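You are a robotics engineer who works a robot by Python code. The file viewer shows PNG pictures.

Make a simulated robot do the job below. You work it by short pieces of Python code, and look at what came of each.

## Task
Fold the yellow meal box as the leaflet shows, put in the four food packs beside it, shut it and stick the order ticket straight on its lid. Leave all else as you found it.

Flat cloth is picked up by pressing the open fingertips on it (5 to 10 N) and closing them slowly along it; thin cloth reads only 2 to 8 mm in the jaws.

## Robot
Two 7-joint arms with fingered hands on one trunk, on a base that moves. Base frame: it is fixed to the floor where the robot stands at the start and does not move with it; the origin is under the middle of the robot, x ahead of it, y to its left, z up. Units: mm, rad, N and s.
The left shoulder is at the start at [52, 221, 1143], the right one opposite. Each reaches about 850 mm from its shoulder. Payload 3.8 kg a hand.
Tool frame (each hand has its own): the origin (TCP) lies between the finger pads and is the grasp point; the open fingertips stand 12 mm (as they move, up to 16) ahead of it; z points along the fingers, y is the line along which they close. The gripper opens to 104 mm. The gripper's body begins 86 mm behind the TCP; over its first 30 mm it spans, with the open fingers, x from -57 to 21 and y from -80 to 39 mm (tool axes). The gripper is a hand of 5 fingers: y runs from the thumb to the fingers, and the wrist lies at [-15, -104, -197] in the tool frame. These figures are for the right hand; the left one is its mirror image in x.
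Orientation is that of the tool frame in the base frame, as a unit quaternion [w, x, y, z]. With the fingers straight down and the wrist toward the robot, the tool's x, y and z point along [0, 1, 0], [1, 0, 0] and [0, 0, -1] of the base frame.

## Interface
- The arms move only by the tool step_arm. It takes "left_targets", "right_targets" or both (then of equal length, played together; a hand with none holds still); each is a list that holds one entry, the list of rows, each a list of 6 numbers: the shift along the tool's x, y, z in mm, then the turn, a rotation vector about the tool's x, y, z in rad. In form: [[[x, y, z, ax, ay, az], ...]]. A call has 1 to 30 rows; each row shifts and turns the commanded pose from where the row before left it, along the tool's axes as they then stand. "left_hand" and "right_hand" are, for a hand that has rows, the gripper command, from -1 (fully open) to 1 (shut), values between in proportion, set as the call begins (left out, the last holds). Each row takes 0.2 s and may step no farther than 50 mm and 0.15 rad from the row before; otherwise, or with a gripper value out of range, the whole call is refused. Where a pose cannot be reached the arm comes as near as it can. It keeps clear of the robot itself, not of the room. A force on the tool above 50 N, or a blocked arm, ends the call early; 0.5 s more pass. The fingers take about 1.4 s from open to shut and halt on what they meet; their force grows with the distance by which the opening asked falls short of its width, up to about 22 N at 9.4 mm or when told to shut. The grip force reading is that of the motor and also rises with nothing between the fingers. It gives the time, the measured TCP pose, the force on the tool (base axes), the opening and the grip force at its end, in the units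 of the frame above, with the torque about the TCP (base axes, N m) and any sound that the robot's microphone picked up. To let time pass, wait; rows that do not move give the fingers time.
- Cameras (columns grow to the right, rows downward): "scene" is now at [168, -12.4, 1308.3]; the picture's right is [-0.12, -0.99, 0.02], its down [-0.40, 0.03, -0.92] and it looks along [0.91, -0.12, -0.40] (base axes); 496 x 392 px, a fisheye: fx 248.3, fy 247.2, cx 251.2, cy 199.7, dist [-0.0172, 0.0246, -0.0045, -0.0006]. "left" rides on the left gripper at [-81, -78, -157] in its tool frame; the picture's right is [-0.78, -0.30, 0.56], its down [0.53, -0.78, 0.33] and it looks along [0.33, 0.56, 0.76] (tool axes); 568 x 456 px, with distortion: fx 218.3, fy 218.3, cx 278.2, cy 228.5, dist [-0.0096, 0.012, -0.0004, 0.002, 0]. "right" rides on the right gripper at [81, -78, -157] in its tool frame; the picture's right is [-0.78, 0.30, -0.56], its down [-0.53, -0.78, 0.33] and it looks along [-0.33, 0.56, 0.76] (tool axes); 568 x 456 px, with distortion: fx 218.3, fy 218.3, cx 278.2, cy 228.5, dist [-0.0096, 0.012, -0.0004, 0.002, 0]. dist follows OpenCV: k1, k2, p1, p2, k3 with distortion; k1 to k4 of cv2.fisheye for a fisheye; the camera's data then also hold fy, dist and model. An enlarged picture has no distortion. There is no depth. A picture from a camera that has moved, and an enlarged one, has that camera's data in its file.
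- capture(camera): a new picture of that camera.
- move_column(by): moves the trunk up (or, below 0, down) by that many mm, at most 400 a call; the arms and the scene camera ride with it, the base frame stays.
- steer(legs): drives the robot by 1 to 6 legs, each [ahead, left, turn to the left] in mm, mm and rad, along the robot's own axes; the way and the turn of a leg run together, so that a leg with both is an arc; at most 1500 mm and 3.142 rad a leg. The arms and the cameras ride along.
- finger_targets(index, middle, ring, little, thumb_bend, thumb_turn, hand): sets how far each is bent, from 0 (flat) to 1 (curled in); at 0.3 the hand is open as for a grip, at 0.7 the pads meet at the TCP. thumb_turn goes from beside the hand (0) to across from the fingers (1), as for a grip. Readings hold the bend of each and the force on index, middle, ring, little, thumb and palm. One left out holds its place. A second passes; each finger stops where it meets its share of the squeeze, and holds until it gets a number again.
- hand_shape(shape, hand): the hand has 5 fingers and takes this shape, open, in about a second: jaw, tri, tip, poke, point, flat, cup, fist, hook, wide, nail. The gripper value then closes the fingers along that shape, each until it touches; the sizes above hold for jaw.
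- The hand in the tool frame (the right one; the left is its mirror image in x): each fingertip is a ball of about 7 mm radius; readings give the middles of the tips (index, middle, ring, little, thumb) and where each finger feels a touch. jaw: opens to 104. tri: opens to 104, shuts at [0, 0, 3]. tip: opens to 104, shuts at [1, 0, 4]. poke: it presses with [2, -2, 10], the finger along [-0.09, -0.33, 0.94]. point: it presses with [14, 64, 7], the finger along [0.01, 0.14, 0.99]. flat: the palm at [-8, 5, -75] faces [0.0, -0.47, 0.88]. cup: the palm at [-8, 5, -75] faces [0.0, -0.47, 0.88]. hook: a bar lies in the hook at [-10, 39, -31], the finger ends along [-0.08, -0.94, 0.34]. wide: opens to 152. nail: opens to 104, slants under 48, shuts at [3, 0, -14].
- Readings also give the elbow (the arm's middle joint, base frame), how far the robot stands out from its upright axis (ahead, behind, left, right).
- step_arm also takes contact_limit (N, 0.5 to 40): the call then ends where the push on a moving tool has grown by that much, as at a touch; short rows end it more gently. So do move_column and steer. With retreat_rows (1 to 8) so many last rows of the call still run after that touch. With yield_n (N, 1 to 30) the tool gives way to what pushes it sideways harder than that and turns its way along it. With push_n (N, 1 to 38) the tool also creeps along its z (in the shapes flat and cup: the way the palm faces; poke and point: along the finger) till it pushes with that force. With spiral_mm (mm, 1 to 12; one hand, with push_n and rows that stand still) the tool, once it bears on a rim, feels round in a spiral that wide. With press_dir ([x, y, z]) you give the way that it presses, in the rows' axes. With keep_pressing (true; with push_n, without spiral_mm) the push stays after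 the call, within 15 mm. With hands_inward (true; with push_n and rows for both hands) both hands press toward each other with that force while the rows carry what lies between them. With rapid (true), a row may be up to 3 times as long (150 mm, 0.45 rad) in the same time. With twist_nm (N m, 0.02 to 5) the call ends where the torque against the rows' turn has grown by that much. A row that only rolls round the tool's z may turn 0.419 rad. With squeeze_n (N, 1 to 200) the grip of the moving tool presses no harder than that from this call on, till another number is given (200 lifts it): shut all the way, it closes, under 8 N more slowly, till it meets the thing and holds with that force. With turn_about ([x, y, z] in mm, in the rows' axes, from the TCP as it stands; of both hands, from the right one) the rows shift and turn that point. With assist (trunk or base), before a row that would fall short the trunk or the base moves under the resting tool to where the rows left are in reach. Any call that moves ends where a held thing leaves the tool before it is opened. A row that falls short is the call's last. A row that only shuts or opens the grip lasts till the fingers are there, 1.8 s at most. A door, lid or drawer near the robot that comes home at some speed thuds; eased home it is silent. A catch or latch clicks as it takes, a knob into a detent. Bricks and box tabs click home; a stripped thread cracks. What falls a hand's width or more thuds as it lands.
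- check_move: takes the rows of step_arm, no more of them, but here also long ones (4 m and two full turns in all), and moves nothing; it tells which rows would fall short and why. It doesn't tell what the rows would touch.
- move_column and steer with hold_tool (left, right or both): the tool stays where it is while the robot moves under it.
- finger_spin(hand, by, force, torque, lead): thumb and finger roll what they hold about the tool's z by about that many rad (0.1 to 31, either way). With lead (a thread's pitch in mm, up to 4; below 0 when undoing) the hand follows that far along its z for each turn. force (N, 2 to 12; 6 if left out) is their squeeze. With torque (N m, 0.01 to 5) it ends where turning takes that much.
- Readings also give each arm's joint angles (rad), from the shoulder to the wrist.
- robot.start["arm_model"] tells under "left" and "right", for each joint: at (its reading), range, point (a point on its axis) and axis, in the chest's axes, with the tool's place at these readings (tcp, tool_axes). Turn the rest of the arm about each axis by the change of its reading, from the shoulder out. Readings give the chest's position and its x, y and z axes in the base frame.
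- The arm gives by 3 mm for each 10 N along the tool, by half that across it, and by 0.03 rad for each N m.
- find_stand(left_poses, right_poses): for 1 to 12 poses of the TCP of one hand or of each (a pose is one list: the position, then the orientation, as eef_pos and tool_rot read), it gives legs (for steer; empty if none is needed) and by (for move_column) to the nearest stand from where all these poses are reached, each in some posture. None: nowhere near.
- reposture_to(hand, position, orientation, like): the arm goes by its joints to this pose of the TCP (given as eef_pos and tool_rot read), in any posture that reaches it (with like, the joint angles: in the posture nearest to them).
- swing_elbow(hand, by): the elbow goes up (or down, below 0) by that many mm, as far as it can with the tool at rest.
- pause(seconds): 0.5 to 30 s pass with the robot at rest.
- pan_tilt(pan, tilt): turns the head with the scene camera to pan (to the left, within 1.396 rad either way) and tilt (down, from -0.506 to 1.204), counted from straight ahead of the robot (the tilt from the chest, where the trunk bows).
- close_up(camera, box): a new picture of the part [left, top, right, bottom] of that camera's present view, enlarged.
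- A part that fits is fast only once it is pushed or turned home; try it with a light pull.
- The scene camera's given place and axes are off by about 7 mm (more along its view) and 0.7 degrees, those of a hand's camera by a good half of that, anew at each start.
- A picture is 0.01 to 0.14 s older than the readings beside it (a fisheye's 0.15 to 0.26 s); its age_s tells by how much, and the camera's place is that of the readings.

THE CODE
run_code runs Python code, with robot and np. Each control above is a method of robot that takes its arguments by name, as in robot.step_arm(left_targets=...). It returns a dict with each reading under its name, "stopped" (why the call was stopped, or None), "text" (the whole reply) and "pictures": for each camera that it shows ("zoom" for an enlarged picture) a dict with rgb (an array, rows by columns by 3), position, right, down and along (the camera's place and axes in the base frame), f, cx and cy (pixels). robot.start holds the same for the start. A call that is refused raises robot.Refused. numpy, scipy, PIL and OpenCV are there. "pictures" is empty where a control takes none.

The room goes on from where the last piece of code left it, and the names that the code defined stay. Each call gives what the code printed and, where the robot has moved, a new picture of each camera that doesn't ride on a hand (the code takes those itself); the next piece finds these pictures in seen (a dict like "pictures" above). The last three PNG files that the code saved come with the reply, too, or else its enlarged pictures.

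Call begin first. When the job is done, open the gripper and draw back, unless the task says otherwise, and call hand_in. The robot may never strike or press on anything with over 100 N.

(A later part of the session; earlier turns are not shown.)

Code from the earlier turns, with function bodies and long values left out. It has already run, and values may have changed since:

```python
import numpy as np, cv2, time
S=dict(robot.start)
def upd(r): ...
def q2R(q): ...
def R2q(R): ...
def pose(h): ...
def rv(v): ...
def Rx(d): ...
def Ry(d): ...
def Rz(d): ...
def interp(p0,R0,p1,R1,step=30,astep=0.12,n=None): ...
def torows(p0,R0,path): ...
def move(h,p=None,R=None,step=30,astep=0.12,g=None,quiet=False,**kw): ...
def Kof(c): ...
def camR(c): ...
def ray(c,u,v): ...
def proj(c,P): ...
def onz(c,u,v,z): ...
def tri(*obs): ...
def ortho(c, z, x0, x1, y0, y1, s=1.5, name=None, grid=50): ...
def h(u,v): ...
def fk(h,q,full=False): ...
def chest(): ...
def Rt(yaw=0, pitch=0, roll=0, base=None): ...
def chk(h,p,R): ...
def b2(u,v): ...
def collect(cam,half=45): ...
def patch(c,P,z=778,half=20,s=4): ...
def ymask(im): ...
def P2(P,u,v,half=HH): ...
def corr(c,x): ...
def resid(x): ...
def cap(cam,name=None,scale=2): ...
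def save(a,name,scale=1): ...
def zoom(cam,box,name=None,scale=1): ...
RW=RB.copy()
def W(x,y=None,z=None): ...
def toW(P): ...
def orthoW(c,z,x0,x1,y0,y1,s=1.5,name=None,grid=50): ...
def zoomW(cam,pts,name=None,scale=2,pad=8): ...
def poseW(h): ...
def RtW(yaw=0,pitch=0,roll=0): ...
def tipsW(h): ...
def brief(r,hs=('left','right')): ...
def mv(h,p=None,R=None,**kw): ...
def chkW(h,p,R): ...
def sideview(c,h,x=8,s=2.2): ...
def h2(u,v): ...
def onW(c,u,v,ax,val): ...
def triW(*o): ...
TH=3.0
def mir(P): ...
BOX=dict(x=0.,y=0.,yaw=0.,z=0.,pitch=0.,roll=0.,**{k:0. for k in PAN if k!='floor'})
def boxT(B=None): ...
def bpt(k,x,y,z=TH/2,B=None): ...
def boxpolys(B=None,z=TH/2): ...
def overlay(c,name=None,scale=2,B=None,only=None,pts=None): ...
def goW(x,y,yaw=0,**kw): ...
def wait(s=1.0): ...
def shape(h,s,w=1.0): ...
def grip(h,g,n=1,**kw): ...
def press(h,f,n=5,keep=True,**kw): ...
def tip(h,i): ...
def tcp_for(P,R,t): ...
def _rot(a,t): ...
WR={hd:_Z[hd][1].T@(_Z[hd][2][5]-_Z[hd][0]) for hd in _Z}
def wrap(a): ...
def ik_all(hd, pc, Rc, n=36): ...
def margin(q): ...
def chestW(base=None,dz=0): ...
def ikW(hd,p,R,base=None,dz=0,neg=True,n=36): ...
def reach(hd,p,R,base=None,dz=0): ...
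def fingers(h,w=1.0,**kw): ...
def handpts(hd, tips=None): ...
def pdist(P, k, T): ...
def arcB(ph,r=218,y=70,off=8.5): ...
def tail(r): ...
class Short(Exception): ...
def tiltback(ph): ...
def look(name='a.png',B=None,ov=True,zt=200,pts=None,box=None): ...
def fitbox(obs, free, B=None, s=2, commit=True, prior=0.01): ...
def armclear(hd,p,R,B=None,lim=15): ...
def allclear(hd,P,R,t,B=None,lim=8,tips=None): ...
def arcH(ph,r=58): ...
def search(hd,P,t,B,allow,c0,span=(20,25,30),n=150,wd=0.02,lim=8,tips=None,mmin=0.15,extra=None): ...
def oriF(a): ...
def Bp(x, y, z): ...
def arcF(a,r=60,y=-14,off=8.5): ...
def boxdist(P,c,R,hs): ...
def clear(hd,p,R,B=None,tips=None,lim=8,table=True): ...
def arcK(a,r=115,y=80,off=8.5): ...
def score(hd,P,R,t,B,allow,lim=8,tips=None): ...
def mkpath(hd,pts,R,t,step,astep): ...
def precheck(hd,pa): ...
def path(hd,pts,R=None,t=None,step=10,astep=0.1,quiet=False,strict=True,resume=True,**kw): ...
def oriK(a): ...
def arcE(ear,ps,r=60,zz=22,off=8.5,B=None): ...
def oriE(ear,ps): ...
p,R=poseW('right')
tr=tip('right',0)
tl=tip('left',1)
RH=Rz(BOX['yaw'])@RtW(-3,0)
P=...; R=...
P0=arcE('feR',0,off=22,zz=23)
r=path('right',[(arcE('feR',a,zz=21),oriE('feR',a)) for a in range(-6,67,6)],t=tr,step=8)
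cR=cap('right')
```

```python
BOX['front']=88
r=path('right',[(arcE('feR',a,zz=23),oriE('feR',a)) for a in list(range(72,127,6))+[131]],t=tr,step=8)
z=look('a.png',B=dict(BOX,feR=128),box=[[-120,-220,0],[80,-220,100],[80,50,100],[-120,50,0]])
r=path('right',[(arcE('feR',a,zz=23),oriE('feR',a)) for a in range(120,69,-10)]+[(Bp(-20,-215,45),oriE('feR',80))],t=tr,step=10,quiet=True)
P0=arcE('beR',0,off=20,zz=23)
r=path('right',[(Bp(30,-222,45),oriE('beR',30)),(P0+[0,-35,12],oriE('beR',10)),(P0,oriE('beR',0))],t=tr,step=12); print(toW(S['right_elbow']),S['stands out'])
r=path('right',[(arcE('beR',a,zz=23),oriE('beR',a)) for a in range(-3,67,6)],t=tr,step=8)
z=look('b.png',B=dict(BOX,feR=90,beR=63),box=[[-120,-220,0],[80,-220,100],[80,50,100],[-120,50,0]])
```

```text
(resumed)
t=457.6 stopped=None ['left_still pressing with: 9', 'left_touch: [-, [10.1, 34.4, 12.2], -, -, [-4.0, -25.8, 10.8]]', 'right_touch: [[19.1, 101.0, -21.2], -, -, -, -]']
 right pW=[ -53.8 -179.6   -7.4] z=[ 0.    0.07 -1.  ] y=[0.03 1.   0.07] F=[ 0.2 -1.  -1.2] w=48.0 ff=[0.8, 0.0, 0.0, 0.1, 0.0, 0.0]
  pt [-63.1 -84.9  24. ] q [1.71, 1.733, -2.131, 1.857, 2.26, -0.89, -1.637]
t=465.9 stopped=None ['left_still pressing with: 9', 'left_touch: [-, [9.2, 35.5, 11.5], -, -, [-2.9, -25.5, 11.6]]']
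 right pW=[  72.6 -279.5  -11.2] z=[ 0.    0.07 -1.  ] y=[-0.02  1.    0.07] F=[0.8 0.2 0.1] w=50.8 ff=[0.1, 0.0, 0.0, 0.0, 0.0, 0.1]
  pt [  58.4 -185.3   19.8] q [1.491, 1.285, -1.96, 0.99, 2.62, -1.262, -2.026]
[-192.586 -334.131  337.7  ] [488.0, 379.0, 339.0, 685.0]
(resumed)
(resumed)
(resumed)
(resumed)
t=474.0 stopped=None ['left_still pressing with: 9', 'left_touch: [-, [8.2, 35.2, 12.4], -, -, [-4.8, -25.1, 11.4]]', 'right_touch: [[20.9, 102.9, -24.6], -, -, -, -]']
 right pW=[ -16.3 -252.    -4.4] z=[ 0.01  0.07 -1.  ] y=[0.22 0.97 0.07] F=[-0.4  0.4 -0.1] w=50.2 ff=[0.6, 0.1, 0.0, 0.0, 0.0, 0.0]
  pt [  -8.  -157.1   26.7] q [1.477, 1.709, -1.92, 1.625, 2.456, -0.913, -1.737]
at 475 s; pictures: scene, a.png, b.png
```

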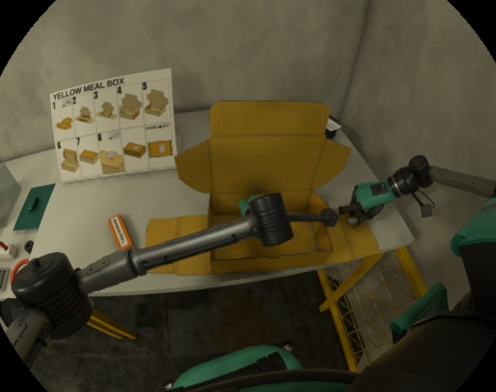

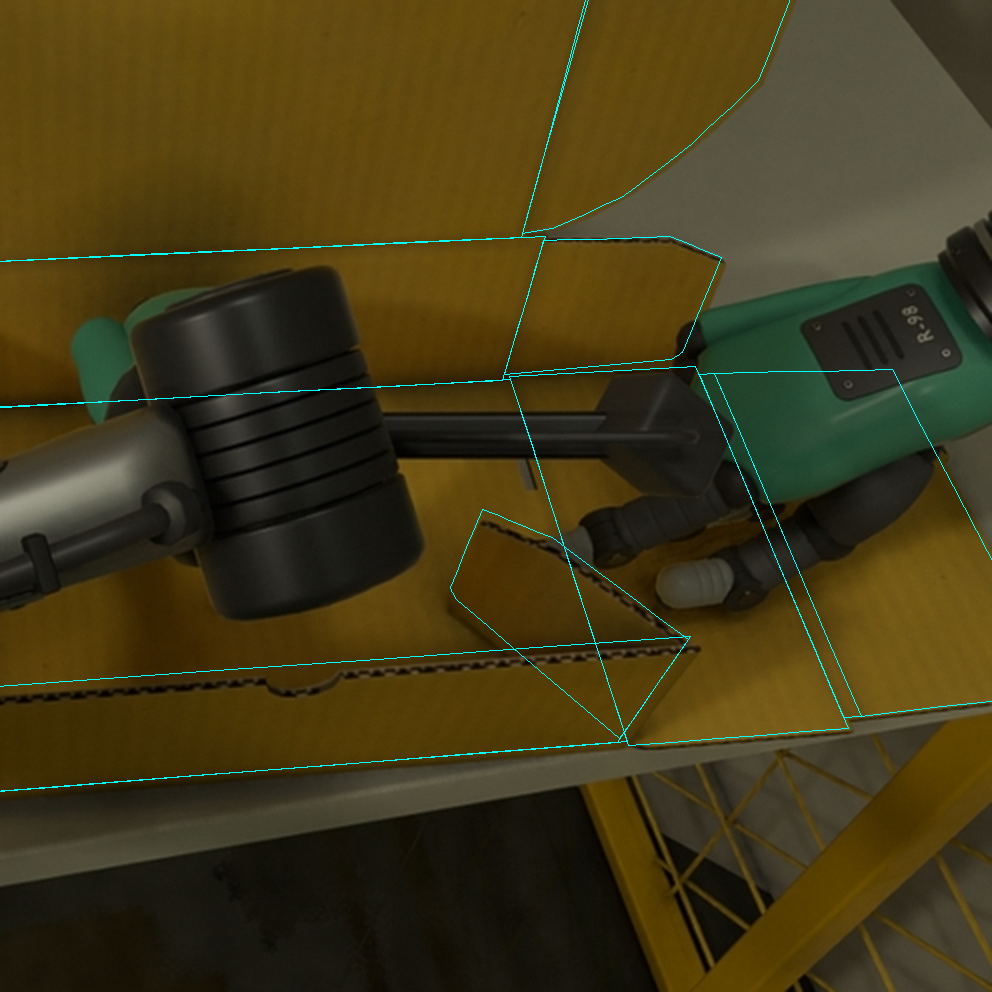

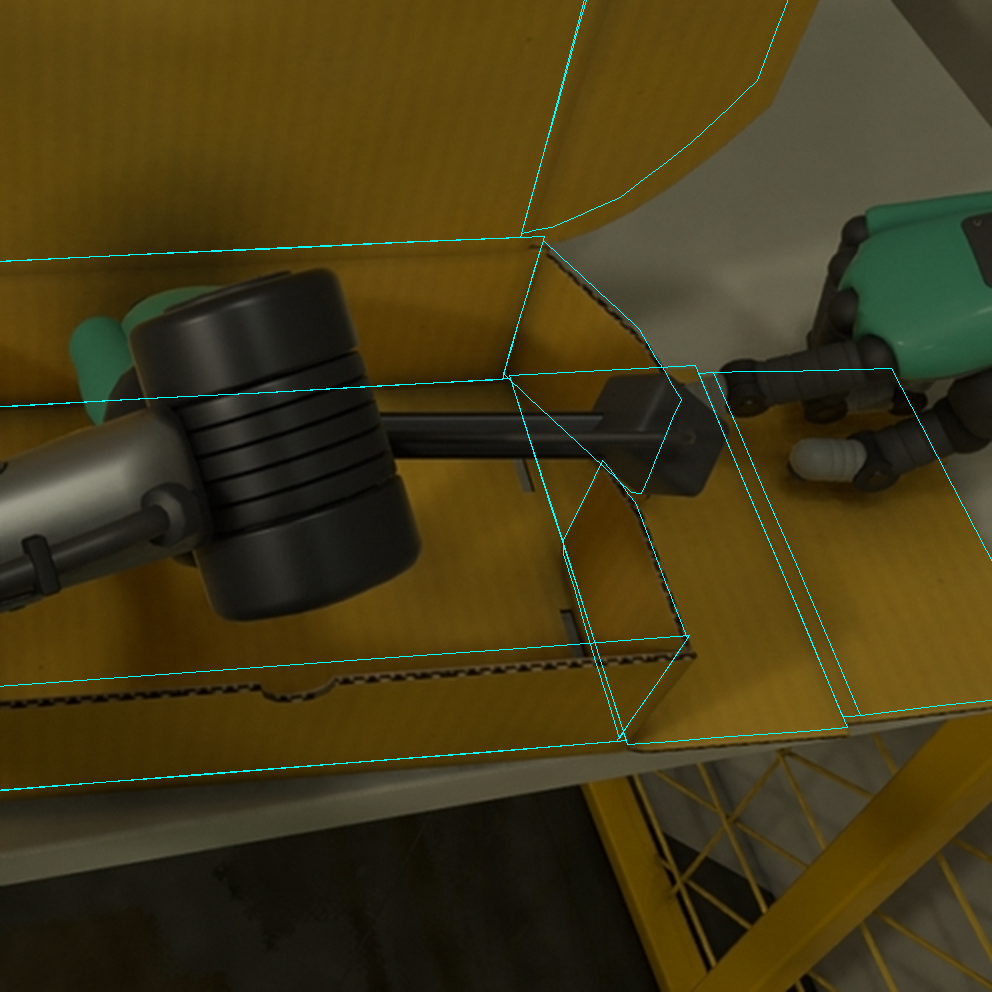

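```python
BOX.update(front=85,feR=90,back=88); BOX['x']-=1.5
r=path('right',[(arcE('beR',a,zz=23),oriE('beR',a)) for a in list(range(72,127,6))+[130]],t=tr,step=8)
r=path('right',[(arcE('beR',a,zz=23),oriE('beR',a)) for a in range(120,69,-10)]+[(Bp(10,-215,60),oriE('beR',80))],t=tr,step=10,quiet=True)
wait(1)
z=look('a.png',B=dict(BOX,beR=88),box=[[-120,-220,0],[80,-220,100],[80,50,100],[-120,50,0]]); cR=cap('right'); overlay(cR,'b.png',B=dict(BOX,beR=88))
```

```text
t=477.7 stopped=None ['left_still pressing with: 9', 'left_touch: [-, [7.8, 37.0, 12.4], -, -, [-4.1, -25.2, 10.8]]', 'right_touch: [[11.1, 102.7, -22.0], -, -, -, -]']
 right pW=[ -23.  -186.4   -6.1] z=[ 0.02  0.07 -1.  ] y=[0.27 0.96 0.07] F=[-1.1  0.  -0.4] w=49.5 ff=[1.0, 0.1, 0.0, 0.0, 0.0, 0.1]
  pt [ -9.5 -92.2  25.3] q [1.428, 1.709, -1.885, 1.836, 2.339, -0.705, -1.515]
at 484 s; pictures: scene, a.png, b.png
```

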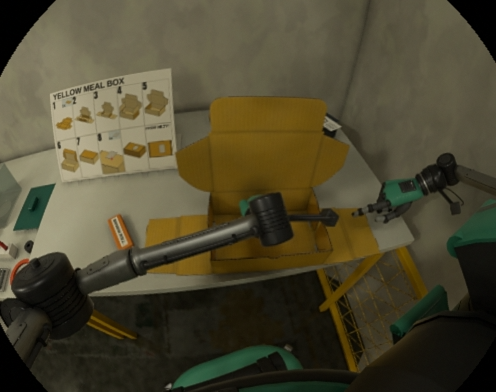

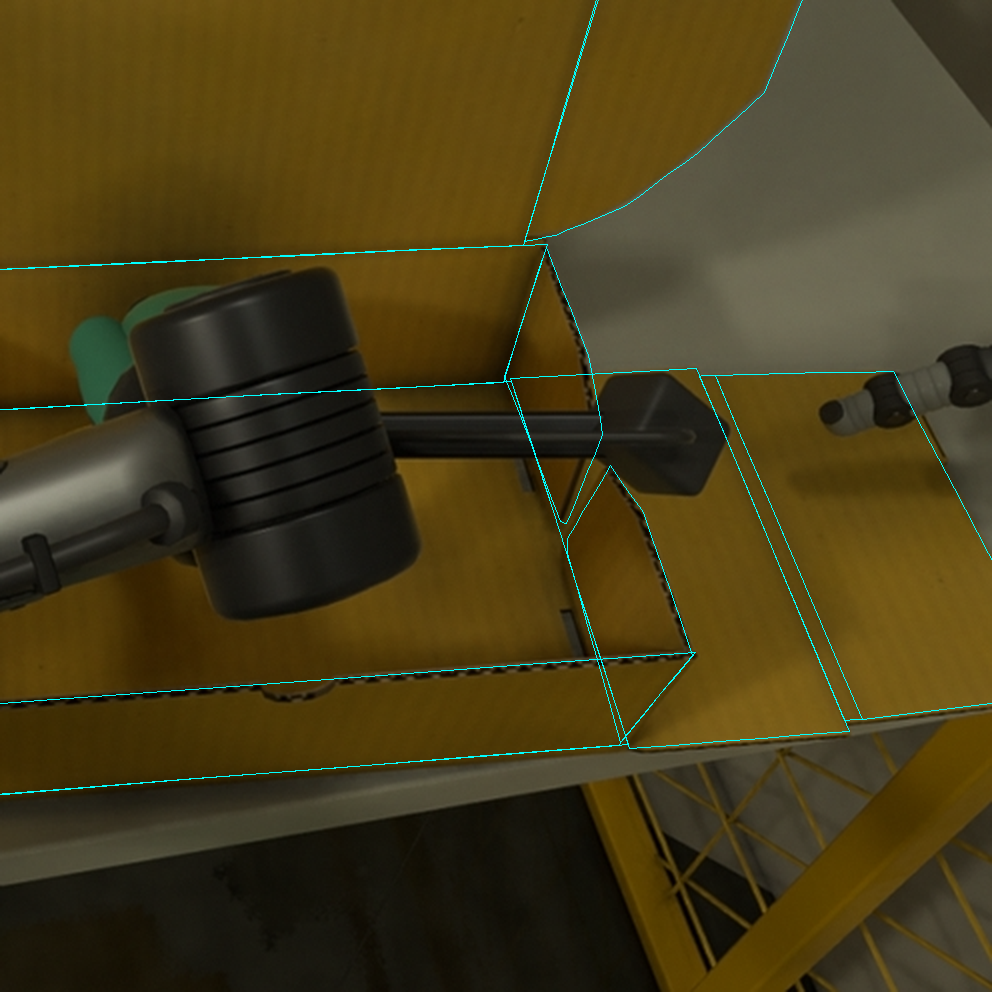

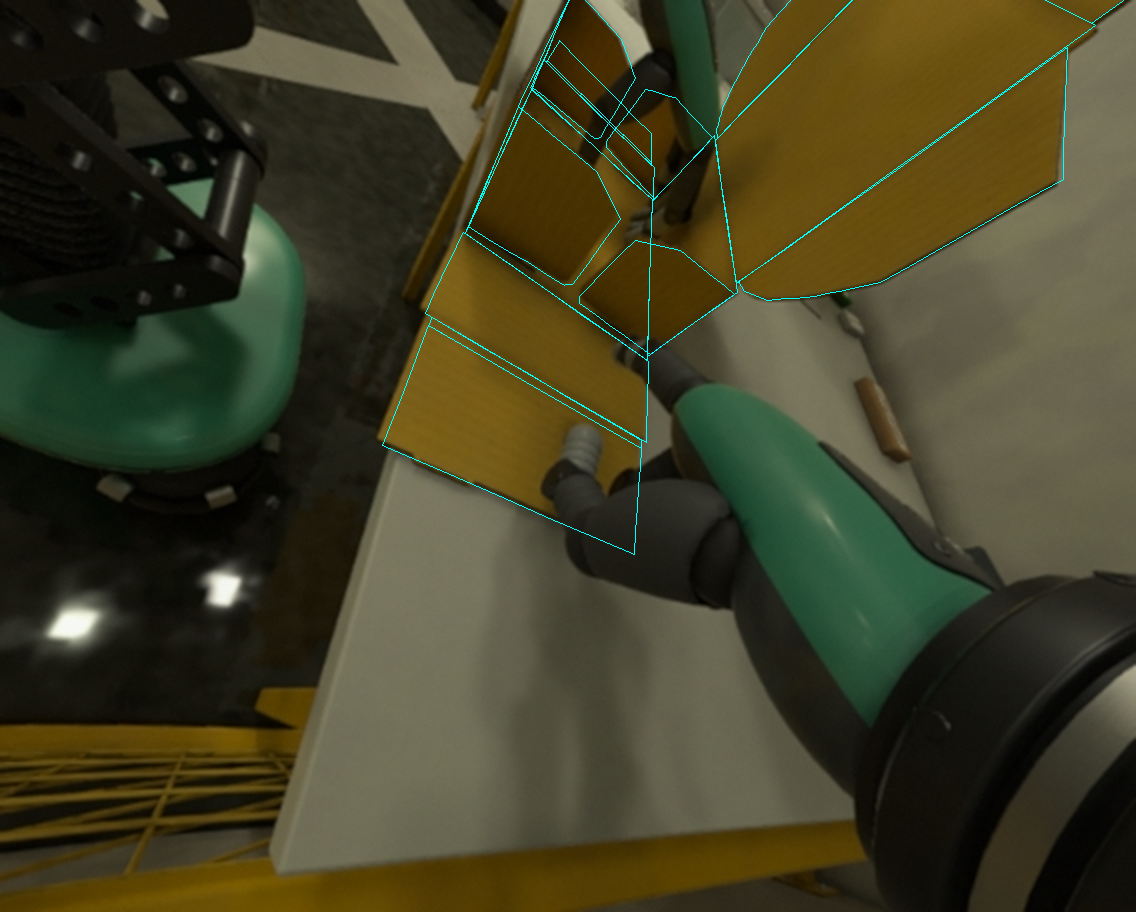

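```python
BOX.update(beR=89)
r=path('right',[((-60,-230,110),RtW(62,15))],t=tr,step=15,quiet=True)
p,R=poseW('left')
r=path('left',[p+[0,0,8]],step=4,quiet=True)
fingers('left',thumb_bend=0.25,w=1.0); tt=tip('left',4); print(tipsW('left'))
r=path('left',[Bp(-55,40,17)],R,tt,step=8,quiet=True)
print(allclear('left',Bp(-69,40,17),R,tt,lim=6))
r=path('left',[Bp(-69,40,16)+[-44,0,0]],R,tt,step=4)
r=path('left',[poseW('left')[0]+[12,0,0]],step=6,quiet=True)
BOX['x']-=40; BOX['yaw']+=3
z=look('a.png',zt=300)
```

```text
(resumed)
left [0.47, 0.48, 0.48, 0.45, 0.33, 1.0] [[-6.2, 36.6, 3.8], [11.2, 35.6, 3.4], [26.8, 36.3, 1.0], [43.3, 42.3, -12.2], [5.8, -61.8, -0.7]]
[[ 17.704  -9.546  18.701]
 [ 18.842   7.845  19.117]
 [ 21.423  23.241  21.549]
 [ 29.252  38.877  34.841]
 [-78.525  14.436  22.116]]
{'floor/f0d': 3, 'floor/f1d': 4, 'front/thd': 2}
t=493.4 stopped=None ['left_touch: [-, [8.7, 34.8, 11.6], -, -, -]']
 left pW=[-79.5  28.7  15. ] z=[ 0.01 -0.   -1.  ] y=[ 0.99 -0.12  0.01] F=[-0.1 -1.3  1.2] w=80.3 ff=[0.1, 1.2, 0.0, 0.0, 0.0, 0.0]
  pt [-140.1   42.    15. ] q [1.101, 0.07, -1.6, 1.833, 0.323, -1.518, 1.368]
at 494 s; pictures: scene, a.png
```

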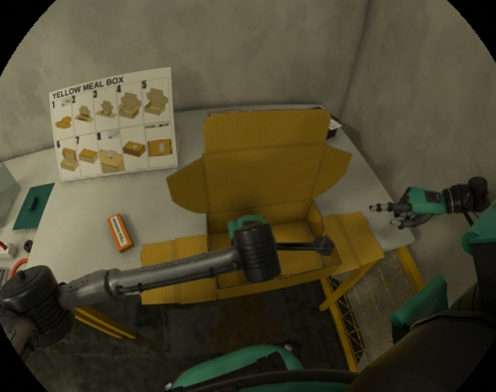

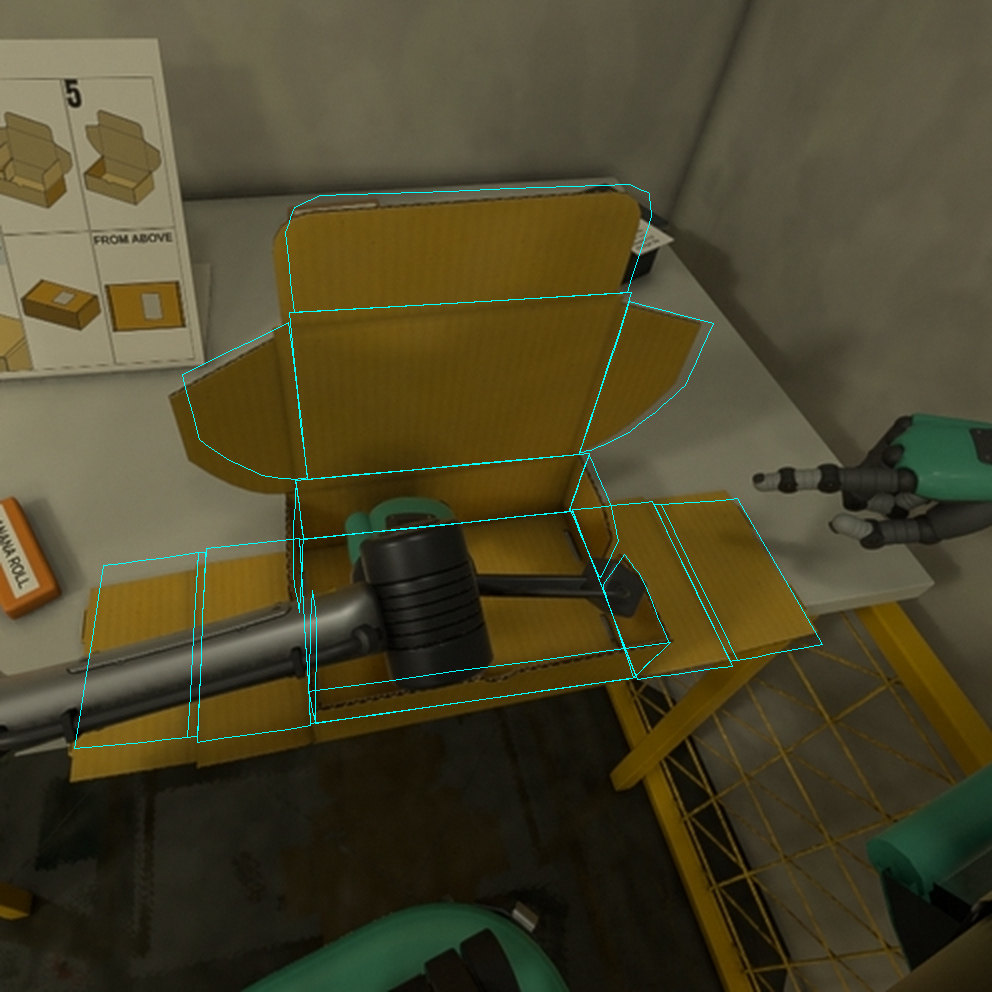

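```python
BOX.update(x=-75,y=8,yaw=2.5)
p,R=poseW('left')
r=path('left',[p+[0,0,100]],step=12,quiet=True)
r=path('left',[((-80,130,135),RtW(-72,-2))],step=15,quiet=True)
goW(-500,100,6,hold_tool='both'); upd(robot.pan_tilt(pan=-0.3,tilt=0.8))
z=look('a.png',ov=False,zt=250); cR=cap('right','b.png')
```

```text
base [-503.    97.9] 6.0 None []
at 503 s; pictures: scene, a.png, b.png
```

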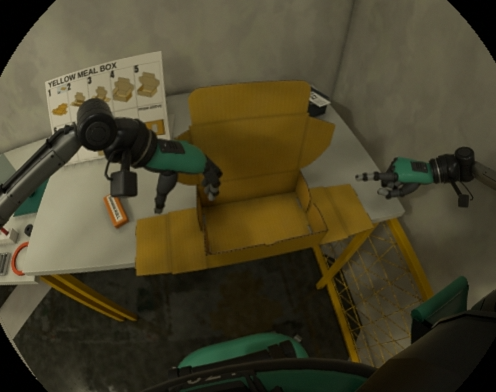

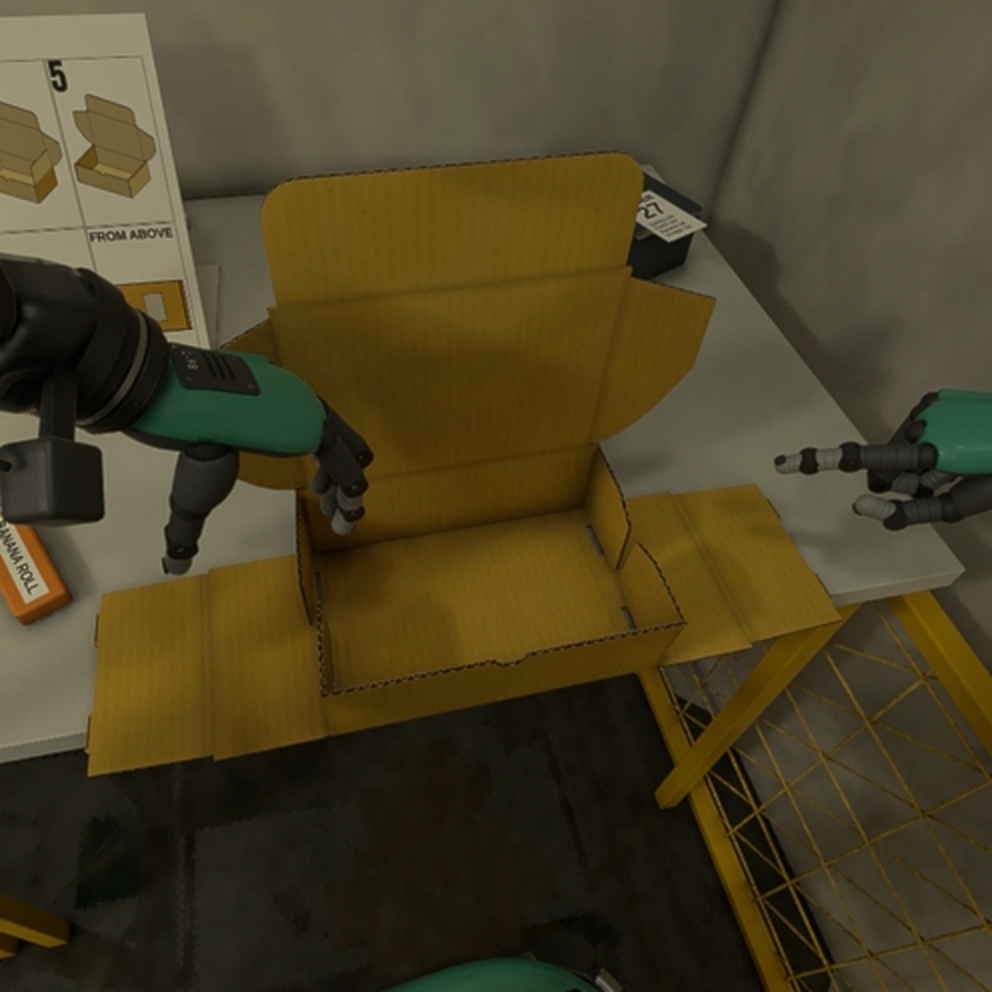

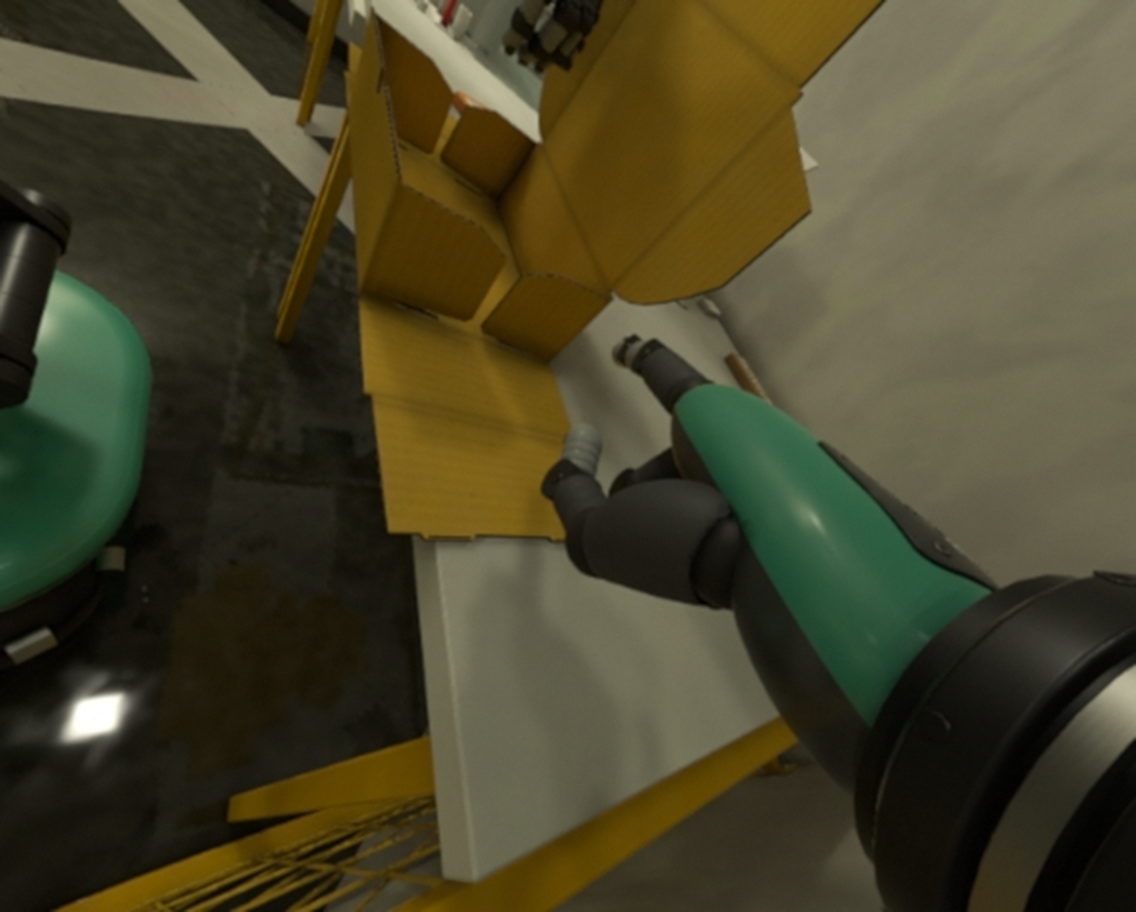

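```python
B=fitbox([(z,'inL',-73,284,89,775),(z,'inL',73,284,103,595,3),(z,'inR',-73,-284,838,620),(z,'inR',73,-284,756,484,3),(z,'sideL',-80,202,215,759),(z,'sideR',-80,-202,751,647),
 (z,'front',-156,120,323,696),(z,'front',-156,-120,684,624),(z,'lid',311,111,269,307),(z,'lid',311,-111,632,266),(z,'dustR',281,-181,716,298),(z,'back',157,-120,599,441),
 (z,'feR',-138,-195,637,541),(z,'beR',139,-195,631,533),(cR,'inR',-73,-284,388,532),(cR,'feR',-138,-195,506,258),(cR,'beR',139,-195,523,276),(cR,'dustR',281,-181,810,210),(cR,'back',157,-120,610,297),(cR,'front',-156,-120,402,185)],
 ['x','y','yaw','front','back','lid','dustR','feR','beR'])
overlay(z,'a.png')
def arcS(sg,a,r=62,x=-66,off=8.5,B=None):
    B=dict(BOX if B is None else B); k='sideL' if sg>0 else 'sideR'; B[k]=a
    return bpt(k,x,sg*(123.5+r),TH/2-off,B)
tr=tip('right',0)
def oriS(sg,a): return Rz(BOX['yaw'])@RtW(-sg*np.interp(a,[0,45,90],[42,48,60]),np.interp(a,[0,45,90],[42,36,26]),0)
for a in (0,15,30,50,70,90):
    B=dict(BOX,sideR=a); R=oriS(-1,a); P=arcS(-1,a); print(a,P.round(),allclear('right',P,R,tr,B,lim=8),reach('right',tcp_for(P,R,tr),R))
```

```text
{'x': -74.7, 'y': 3.1, 'yaw': 2.0, 'front': 84.6, 'back': 89.1, 'lid': -1.7, 'dustR': 0.3, 'feR': 90.9, 'beR': 89.1} res [0.5 1.7 2.  1.2 0.4 0.4 0.5 1.  1.  2.1 0.4 3.1 0.9 1.6 0.8 0.9 1.5 1.  1.  2.3]
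0 [-134. -185.   -7.] {'sideR/f0p': 5, 'sideR/f0d': -6, 'stripR/f0p': 6, 'stripR/f0d': -2, 'inR/f0p': 6, 'inR/f0d': 0} D=484 wrist=[-306. -388.  -13.] m=0.66 q=[-0.49  0.31  0.56  1.55  2.11 -1.21 -1.92] el=[-558. -236.  135.]
15 [-134. -185.    9.] {'sideR/f0p': 7, 'sideR/f0d': -3, 'stripR/f0p': 6, 'stripR/f0d': -1, 'inR/f0p': 6, 'inR/f0d': 0} D=469 wrist=[-299. -394.   12.] m=0.65 q=[-0.5   0.3   0.61  1.63  2.03 -1.24 -1.83] el=[-560. -236.  136.]
30 [-134. -181.   25.] {'sideR/f0d': 0, 'stripR/f0d': 2, 'inR/f0p': 8, 'inR/f0d': 3} D=454 wrist=[-292. -395.   37.] m=0.65 q=[-0.5   0.29  0.66  1.7   1.96 -1.28 -1.74] el=[-561. -234.  136.]
50 [-135. -169.   44.] {'sideR/f0d': 0, 'stripR/f0d': 5} D=432 wrist=[-279. -392.   70.] m=0.66 q=[-0.48  0.28  0.7   1.8   1.85 -1.34 -1.62] el=[-559. -230.  132.]
70 [-135. -152.   57.] {'sideR/f0d': 0} D=414 wrist=[-256. -384.  104.] m=0.63 q=[-0.52  0.39  0.66  1.88  1.84 -1.32 -1.54] el=[-558. -259.  148.]
90 [-136. -131.   64.] {'feR/f0d': 4, 'sideR/f0d': 0} D=398 wrist=[-233. -370.  130.] m=0.57 q=[-0.55  0.51  0.62  1.95  1.83 -1.29 -1.47] el=[-550. -288.  164.]
at 503 s; pictures: a.png
```

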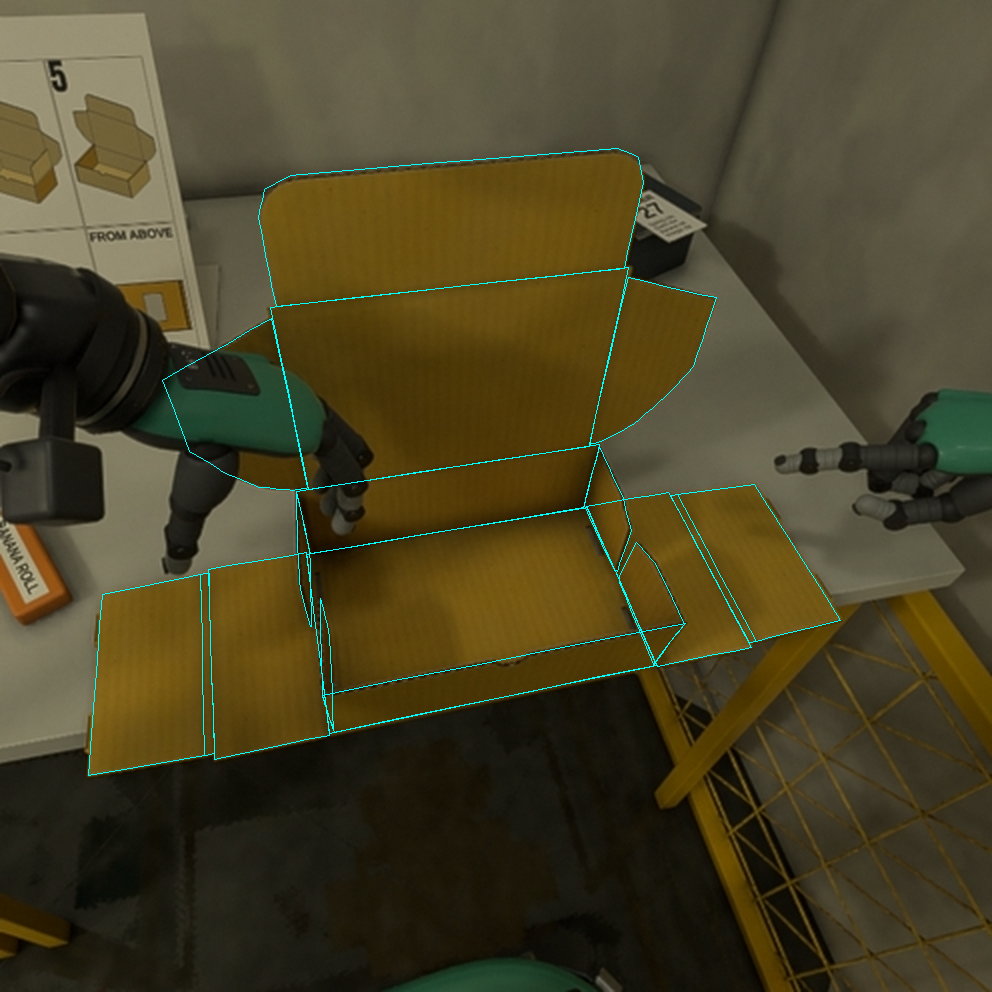

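```python
tl=tip('left',1); RH=Rz(BOX['yaw'])@RtW(-78,-3); PH=Bp(12,-8,10.5)
for dz in (110,60,0): print(allclear('left',PH+[0,0,dz],RH,tl,lim=8))
r=path('left',[(PH+[-5,0,120],RH),(PH+[0,0,6],RH)],t=tl,step=15,quiet=True)
r=press('left',13,n=7)
P0=arcS(-1,0,58,off=17)
r=path('right',[(P0+[-45,-30,110],oriS(-1,0)),(P0+[-42,-25,0],oriS(-1,0))],t=tr,step=15)
r=path('right',[(P0,oriS(-1,0))],t=tr,step=8,contact_limit=4)
if not r['stopped']:
    r=path('right',[(arcS(-1,a,58),oriS(-1,a)) for a in range(0,49,6)],t=tr,step=8); brief(r,('left',))
z=look('a.png',B=dict(BOX,sideR=45),zt=250); cR=cap('right'); overlay(cR,'b.png',B=dict(BOX,sideR=45)); print(toW(S['right_elbow']))
```

```text
{}
{}
{'floor/f0d': 1, 'floor/f1d': 0, 'floor/f2d': 4, 'table/f0d': 4, 'table/f1d': 4, 'table/f2d': 7}
t=508.2 stopped=None ['left_mean force: [0.29, 0.73, 10.37]', 'left_still pressing with: 13', 'left_touch: [[-9.9, 44.1, 11.5], [7.6, 33.6, 12.3], -, -, -]', 'right_mean force: [0.07, -0.08, 0.05]']
 left pW=[-80.   24.2  16. ] z=[-0.01  0.03 -1.  ] y=[ 0.24 -0.97 -0.03] F=[ 0.4 -1.1 12. ] w=88.8 ff=[2.0, 10.1, 0.0, 0.0, 0.0, 0.0]
Traceback (most recent call last):
  File "code91", line 7, in <module>
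    r=path('right',[(P0+[-45,-30,110],oriS(-1,0)),(P0+[-42,-25,0],oriS(-1,0))],t=tr,step=15)
  File "code66", line 17, in path
    if not tx.startswith('every row'): raise Short('precheck: '+tx)
                                       ^^^^^^^^^^^^^^^^^^^^^^^^^^^^
Short: precheck: right hand would fall short: row 12, 13, 14, 15, 16, 17 (row 12: joint 2, 3 at its end (1 is at the shoulder); short by 10.0 mm and 0.0 rad; another posture of the arm reaches the last pose; with assist the robot looks for a place from which the rows are in reach)
at 508 s; pictures: scene
```

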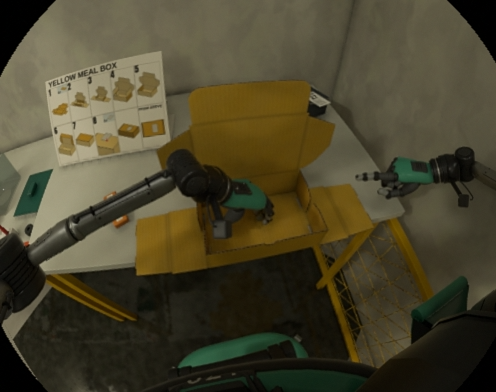

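```python
def jointpath(hd,q0,q1,n=15):
    c,C=chestW(); out=[]
    for s in np.linspace(0,1,n):
        p,R,pts,_=fk(hd,q0+(q1-q0)*s,True); out.append((C@p+c,C@R,C@pts[3]+c,C@pts[5]+c))
    return out
q0=np.array(S['right_joint angles']); p,R=poseW('right'); print(q0,p)
cands=[]
for P,Rr in [(p+[-30,20,60],R),(p+[-80,20,60],R),(p+[-80,40,100],RtW(45,20)),(p+[0,0,80],R)]:
    for m,q,el in ikW('right',P,Rr,n=72):
        if m<0.15 or q[1]>1.5: continue
        jp=jointpath('right',q0,q); dev=max(np.linalg.norm(a[0]-(p+(P-p)*s)) for a,s in zip(jp,np.linspace(0,1,15)))
        cands.append((dev,q,P,Rr,min(a[2][1] for a in jp),min(a[3][1] for a in jp),min(a[0][2] for a in jp)))
cands.sort(key=lambda t:t[0])
for c in cands[:6]: print(round(c[0]),c[1].round(2),c[2].round(),np.round(c[4:]))
```

```text
[ 1.593  1.815 -1.899  1.67   2.599 -0.962 -1.693] [ -89.25  -312.094   61.4  ]
141 [-0.94  1.17  1.06  1.75  2.24 -1.23 -1.32] [ -89. -312.  141.] [-410. -452.   62.]
146 [-0.79  1.13  0.98  1.75  2.17 -1.28 -1.28] [ -89. -312.  141.] [-410. -452.   62.]
151 [-0.66  1.09  0.92  1.75  2.1  -1.34 -1.24] [ -89. -312.  141.] [-410. -452.   62.]
157 [-0.55  1.04  0.87  1.75  2.03 -1.39 -1.21] [ -89. -312.  141.] [-410. -452.   62.]
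164 [-0.45  1.    0.83  1.75  1.97 -1.45 -1.19] [ -89. -312.  141.] [-410. -452.   62.]
168 [-0.98  1.05  1.06  1.89  2.19 -1.19 -1.32] [-119. -292.  121.] [-410. -452.   62.]
at 508 s; pictures: none, as the robot has not moved
```

```python
c,C=chestW(); qs=np.array([0,np.pi/2,0,1.7,0,0,0]); _,_,pts,_=fk('right',qs,True); el=C@pts[3]+c; print(el,toW(S['right_elbow']))
w=p+R@WR['right']; print(w,np.linalg.norm(w-el))
def tryflip(hd,dp=(0,0,0),show=3):
    q0=np.array(S[hd+'_joint angles']); p,R=poseW(hd); P=p+dp; cands=[]
    for m,q,el in ikW(hd,P,R,n=180):
        if m<0.1 or q[1]>1.52: continue
        jp=jointpath(hd,q0,q); T=np.array([a[0] for a in jp]); cands.append((np.linalg.norm(T-p,axis=1).max(),q,P,R,T.min(0),T.max(0)))
    cands.sort(key=lambda t:t[0])
    for c in cands[:show]: print(round(c[0]),c[1].round(2),c[4].round(),c[5].round())
    return cands[0] if cands else None
d=(w-el)/np.linalg.norm(w-el); w2=el+d*330
r=path('right',[p+(w2-w)+[0,0,0]],step=15); print(toW(S['right_elbow']))
r=upd(robot.swing_elbow(hand='right',by=float(el[2]-12-toW(S['right_elbow'])[2]))); print(toW(S['right_elbow']),S['right_joint angles'])
cd=tryflip('right')
```

```text
[-370.288 -403.735  367.218] [-440.167 -411.73   361.9  ]
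[-148.638 -452.296  225.179] 267.69789556405897
t=509.7 stopped=None ['left_still pressing with: 13', 'left_touch: [[-9.7, 39.9, 11.6], [8.9, 35.2, 12.6], -, -, -]']
 right pW=[ -38.6 -323.2   28. ] z=[ 0.12  0.23 -0.97] y=[0.45 0.85 0.26] F=[-0.3  0.5 -0.3] w=50.7 ff=[0.1, 0.1, 0.1, 0.0, 0.0, 0.0]
  pt [ -38.6 -323.2   28. ] q [1.571, 1.581, -1.97, 1.405, 2.759, -0.965, -1.817]
[-376.062 -404.839  355.4  ]
[-376.062 -404.839  355.4  ] [1.571, 1.585, -1.969, 1.408, 2.758, -0.963, -1.815]
16 [-0.51  1.51  0.17  1.4   2.66 -0.98 -1.76] [ -38. -323.   27.] [ -30. -308.   31.]
21 [-0.46  1.48  0.15  1.4   2.62 -0.99 -1.74] [ -38. -323.   26.] [ -28. -303.   31.]
26 [-0.43  1.46  0.14  1.4   2.58 -1.   -1.72] [ -38. -323.   26.] [ -26. -298.   32.]
at 511 s; pictures: scene
```

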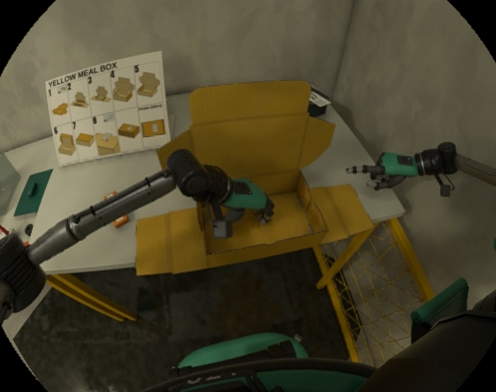

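```python
r=upd(robot.reposture_to(hand='right',position=list(map(float,W(cd[2]+[0,15,10]))),orientation=R2q(RW@cd[3]),like=[-0.43,1.44,0.14,1.42,2.56,-1.0,-1.7])); brief(r); print(S['right_joint angles'],toW(S['right_elbow']))
r=upd(robot.swing_elbow(hand='right',by=-150)); print(S['right_joint angles'],toW(S['right_elbow']))
r=path('right',[(P0+[-45,-30,110],oriS(-1,0)),(P0+[-42,-25,0],oriS(-1,0))],t=tr,step=15); print(toW(S['right_elbow']))
r=path('right',[(P0,oriS(-1,0))],t=tr,step=8,contact_limit=4)
if not r['stopped']:
    r=path('right',[(arcS(-1,a,58),oriS(-1,a)) for a in range(0,49,6)],t=tr,step=8); brief(r,('left',))
z=look('a.png',B=dict(BOX,sideR=45),zt=250); cR=cap('right'); overlay(cR,'b.png',B=dict(BOX,sideR=45)); print(toW(S['right_elbow']))
```

```text
t=515.4 stopped=None ['left_still pressing with: 13', 'left_touch: [[-13.7, 42.1, 11.3], [7.2, 33.1, 11.0], -, -, -]']
 left pW=[-79.6  25.5  16.1] z=[-0.01  0.03 -1.  ] y=[ 0.24 -0.97 -0.03] F=[-0.6 -0.5 11.8] w=87.9 ff=[4.0, 7.7, 0.0, 0.0, 0.0, 0.1]
 right pW=[ -36.2 -307.7   37.6] z=[ 0.13  0.23 -0.97] y=[0.45 0.86 0.26] F=[ 0.4 -0.1 -0.6] w=50.7 ff=[0.1, 0.0, 0.1, 0.0, 0.2, 0.1]
[-0.445, 1.377, 0.262, 1.475, 2.426, -1.023, -1.599] [-399.88  -402.694  312.9  ]
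[0.042, 0.761, 0.494, 1.477, 1.616, -1.546, -1.34] [-400.067 -325.799  166.3  ]
t=521.7 stopped=None ['left_still pressing with: 13', 'left_touch: [-, [9.3, 35.1, 12.4], -, -, -]']
 right pW=[-207.1 -251.   -98.3] z=[ 0.49  0.46 -0.75] y=[0.54 0.52 0.67] F=[-0.3  1.3 -0.5] w=50.7 ff=[0.0, 0.1, 0.0, 0.1, 0.0, 0.0]
  pt [-175.2 -203.7  -15.6] q [-0.489, 0.204, 0.71, 1.517, 2.019, -1.372, -1.941]
[-565.463 -210.578  130.   ]
t=524.2 stopped=None ['left_still pressing with: 13', 'left_touch: [[-7.1, 38.2, 13.5], [8.9, 34.3, 12.5], -, -, -]']
 right pW=[-166.3 -229.   -99. ] z=[ 0.47  0.46 -0.75] y=[0.54 0.52 0.66] F=[ 0.4 -0.2  0.3] w=50.7 ff=[0.1, 0.0, 0.0, 0.1, 0.0, 0.1]
  pt [-134.2 -181.5  -16.5] q [-0.424, 0.229, 0.627, 1.532, 1.981, -1.283, -1.887]
t=526.7 stopped=None ['left_still pressing with: 13', 'left_touch: [[-7.1, 36.8, 10.8], [8.8, 32.4, 11.5], -, -, -]', 'right_touch: [[18.6, 98.6, -17.8], -, -, -, -]']
 right pW=[-165.4 -226.1  -35.6] z=[ 0.37  0.45 -0.82] y=[0.52 0.63 0.58] F=[ 1.1 -1.6 -1.8] w=46.6 ff=[2.9, 0.1, 0.0, 0.0, 0.1, 0.1]
  pt [-133.3 -168.9   40.5] q [-0.522, 0.325, 0.656, 1.785, 1.918, -1.276, -1.651]
t=526.7 stopped=None ['left_still pressing with: 13', 'left_touch: [[-7.1, 36.8, 10.8], [8.8, 32.4, 11.5], -, -, -]', 'right_touch: [[18.6, 98.6, -17.8], -, -, -, -]']
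 left pW=[-80.6  24.2  15.8] z=[-0.01  0.03 -1.  ] y=[ 0.24 -0.97 -0.03] F=[ 0.1  1.9 13.6] w=82.3 ff=[7.0, 5.9, 0.0, 0.0, 0.0, 0.0]
[-561.755 -242.691  142.   ]
at 527 s; pictures: scene, a.png, b.png
```

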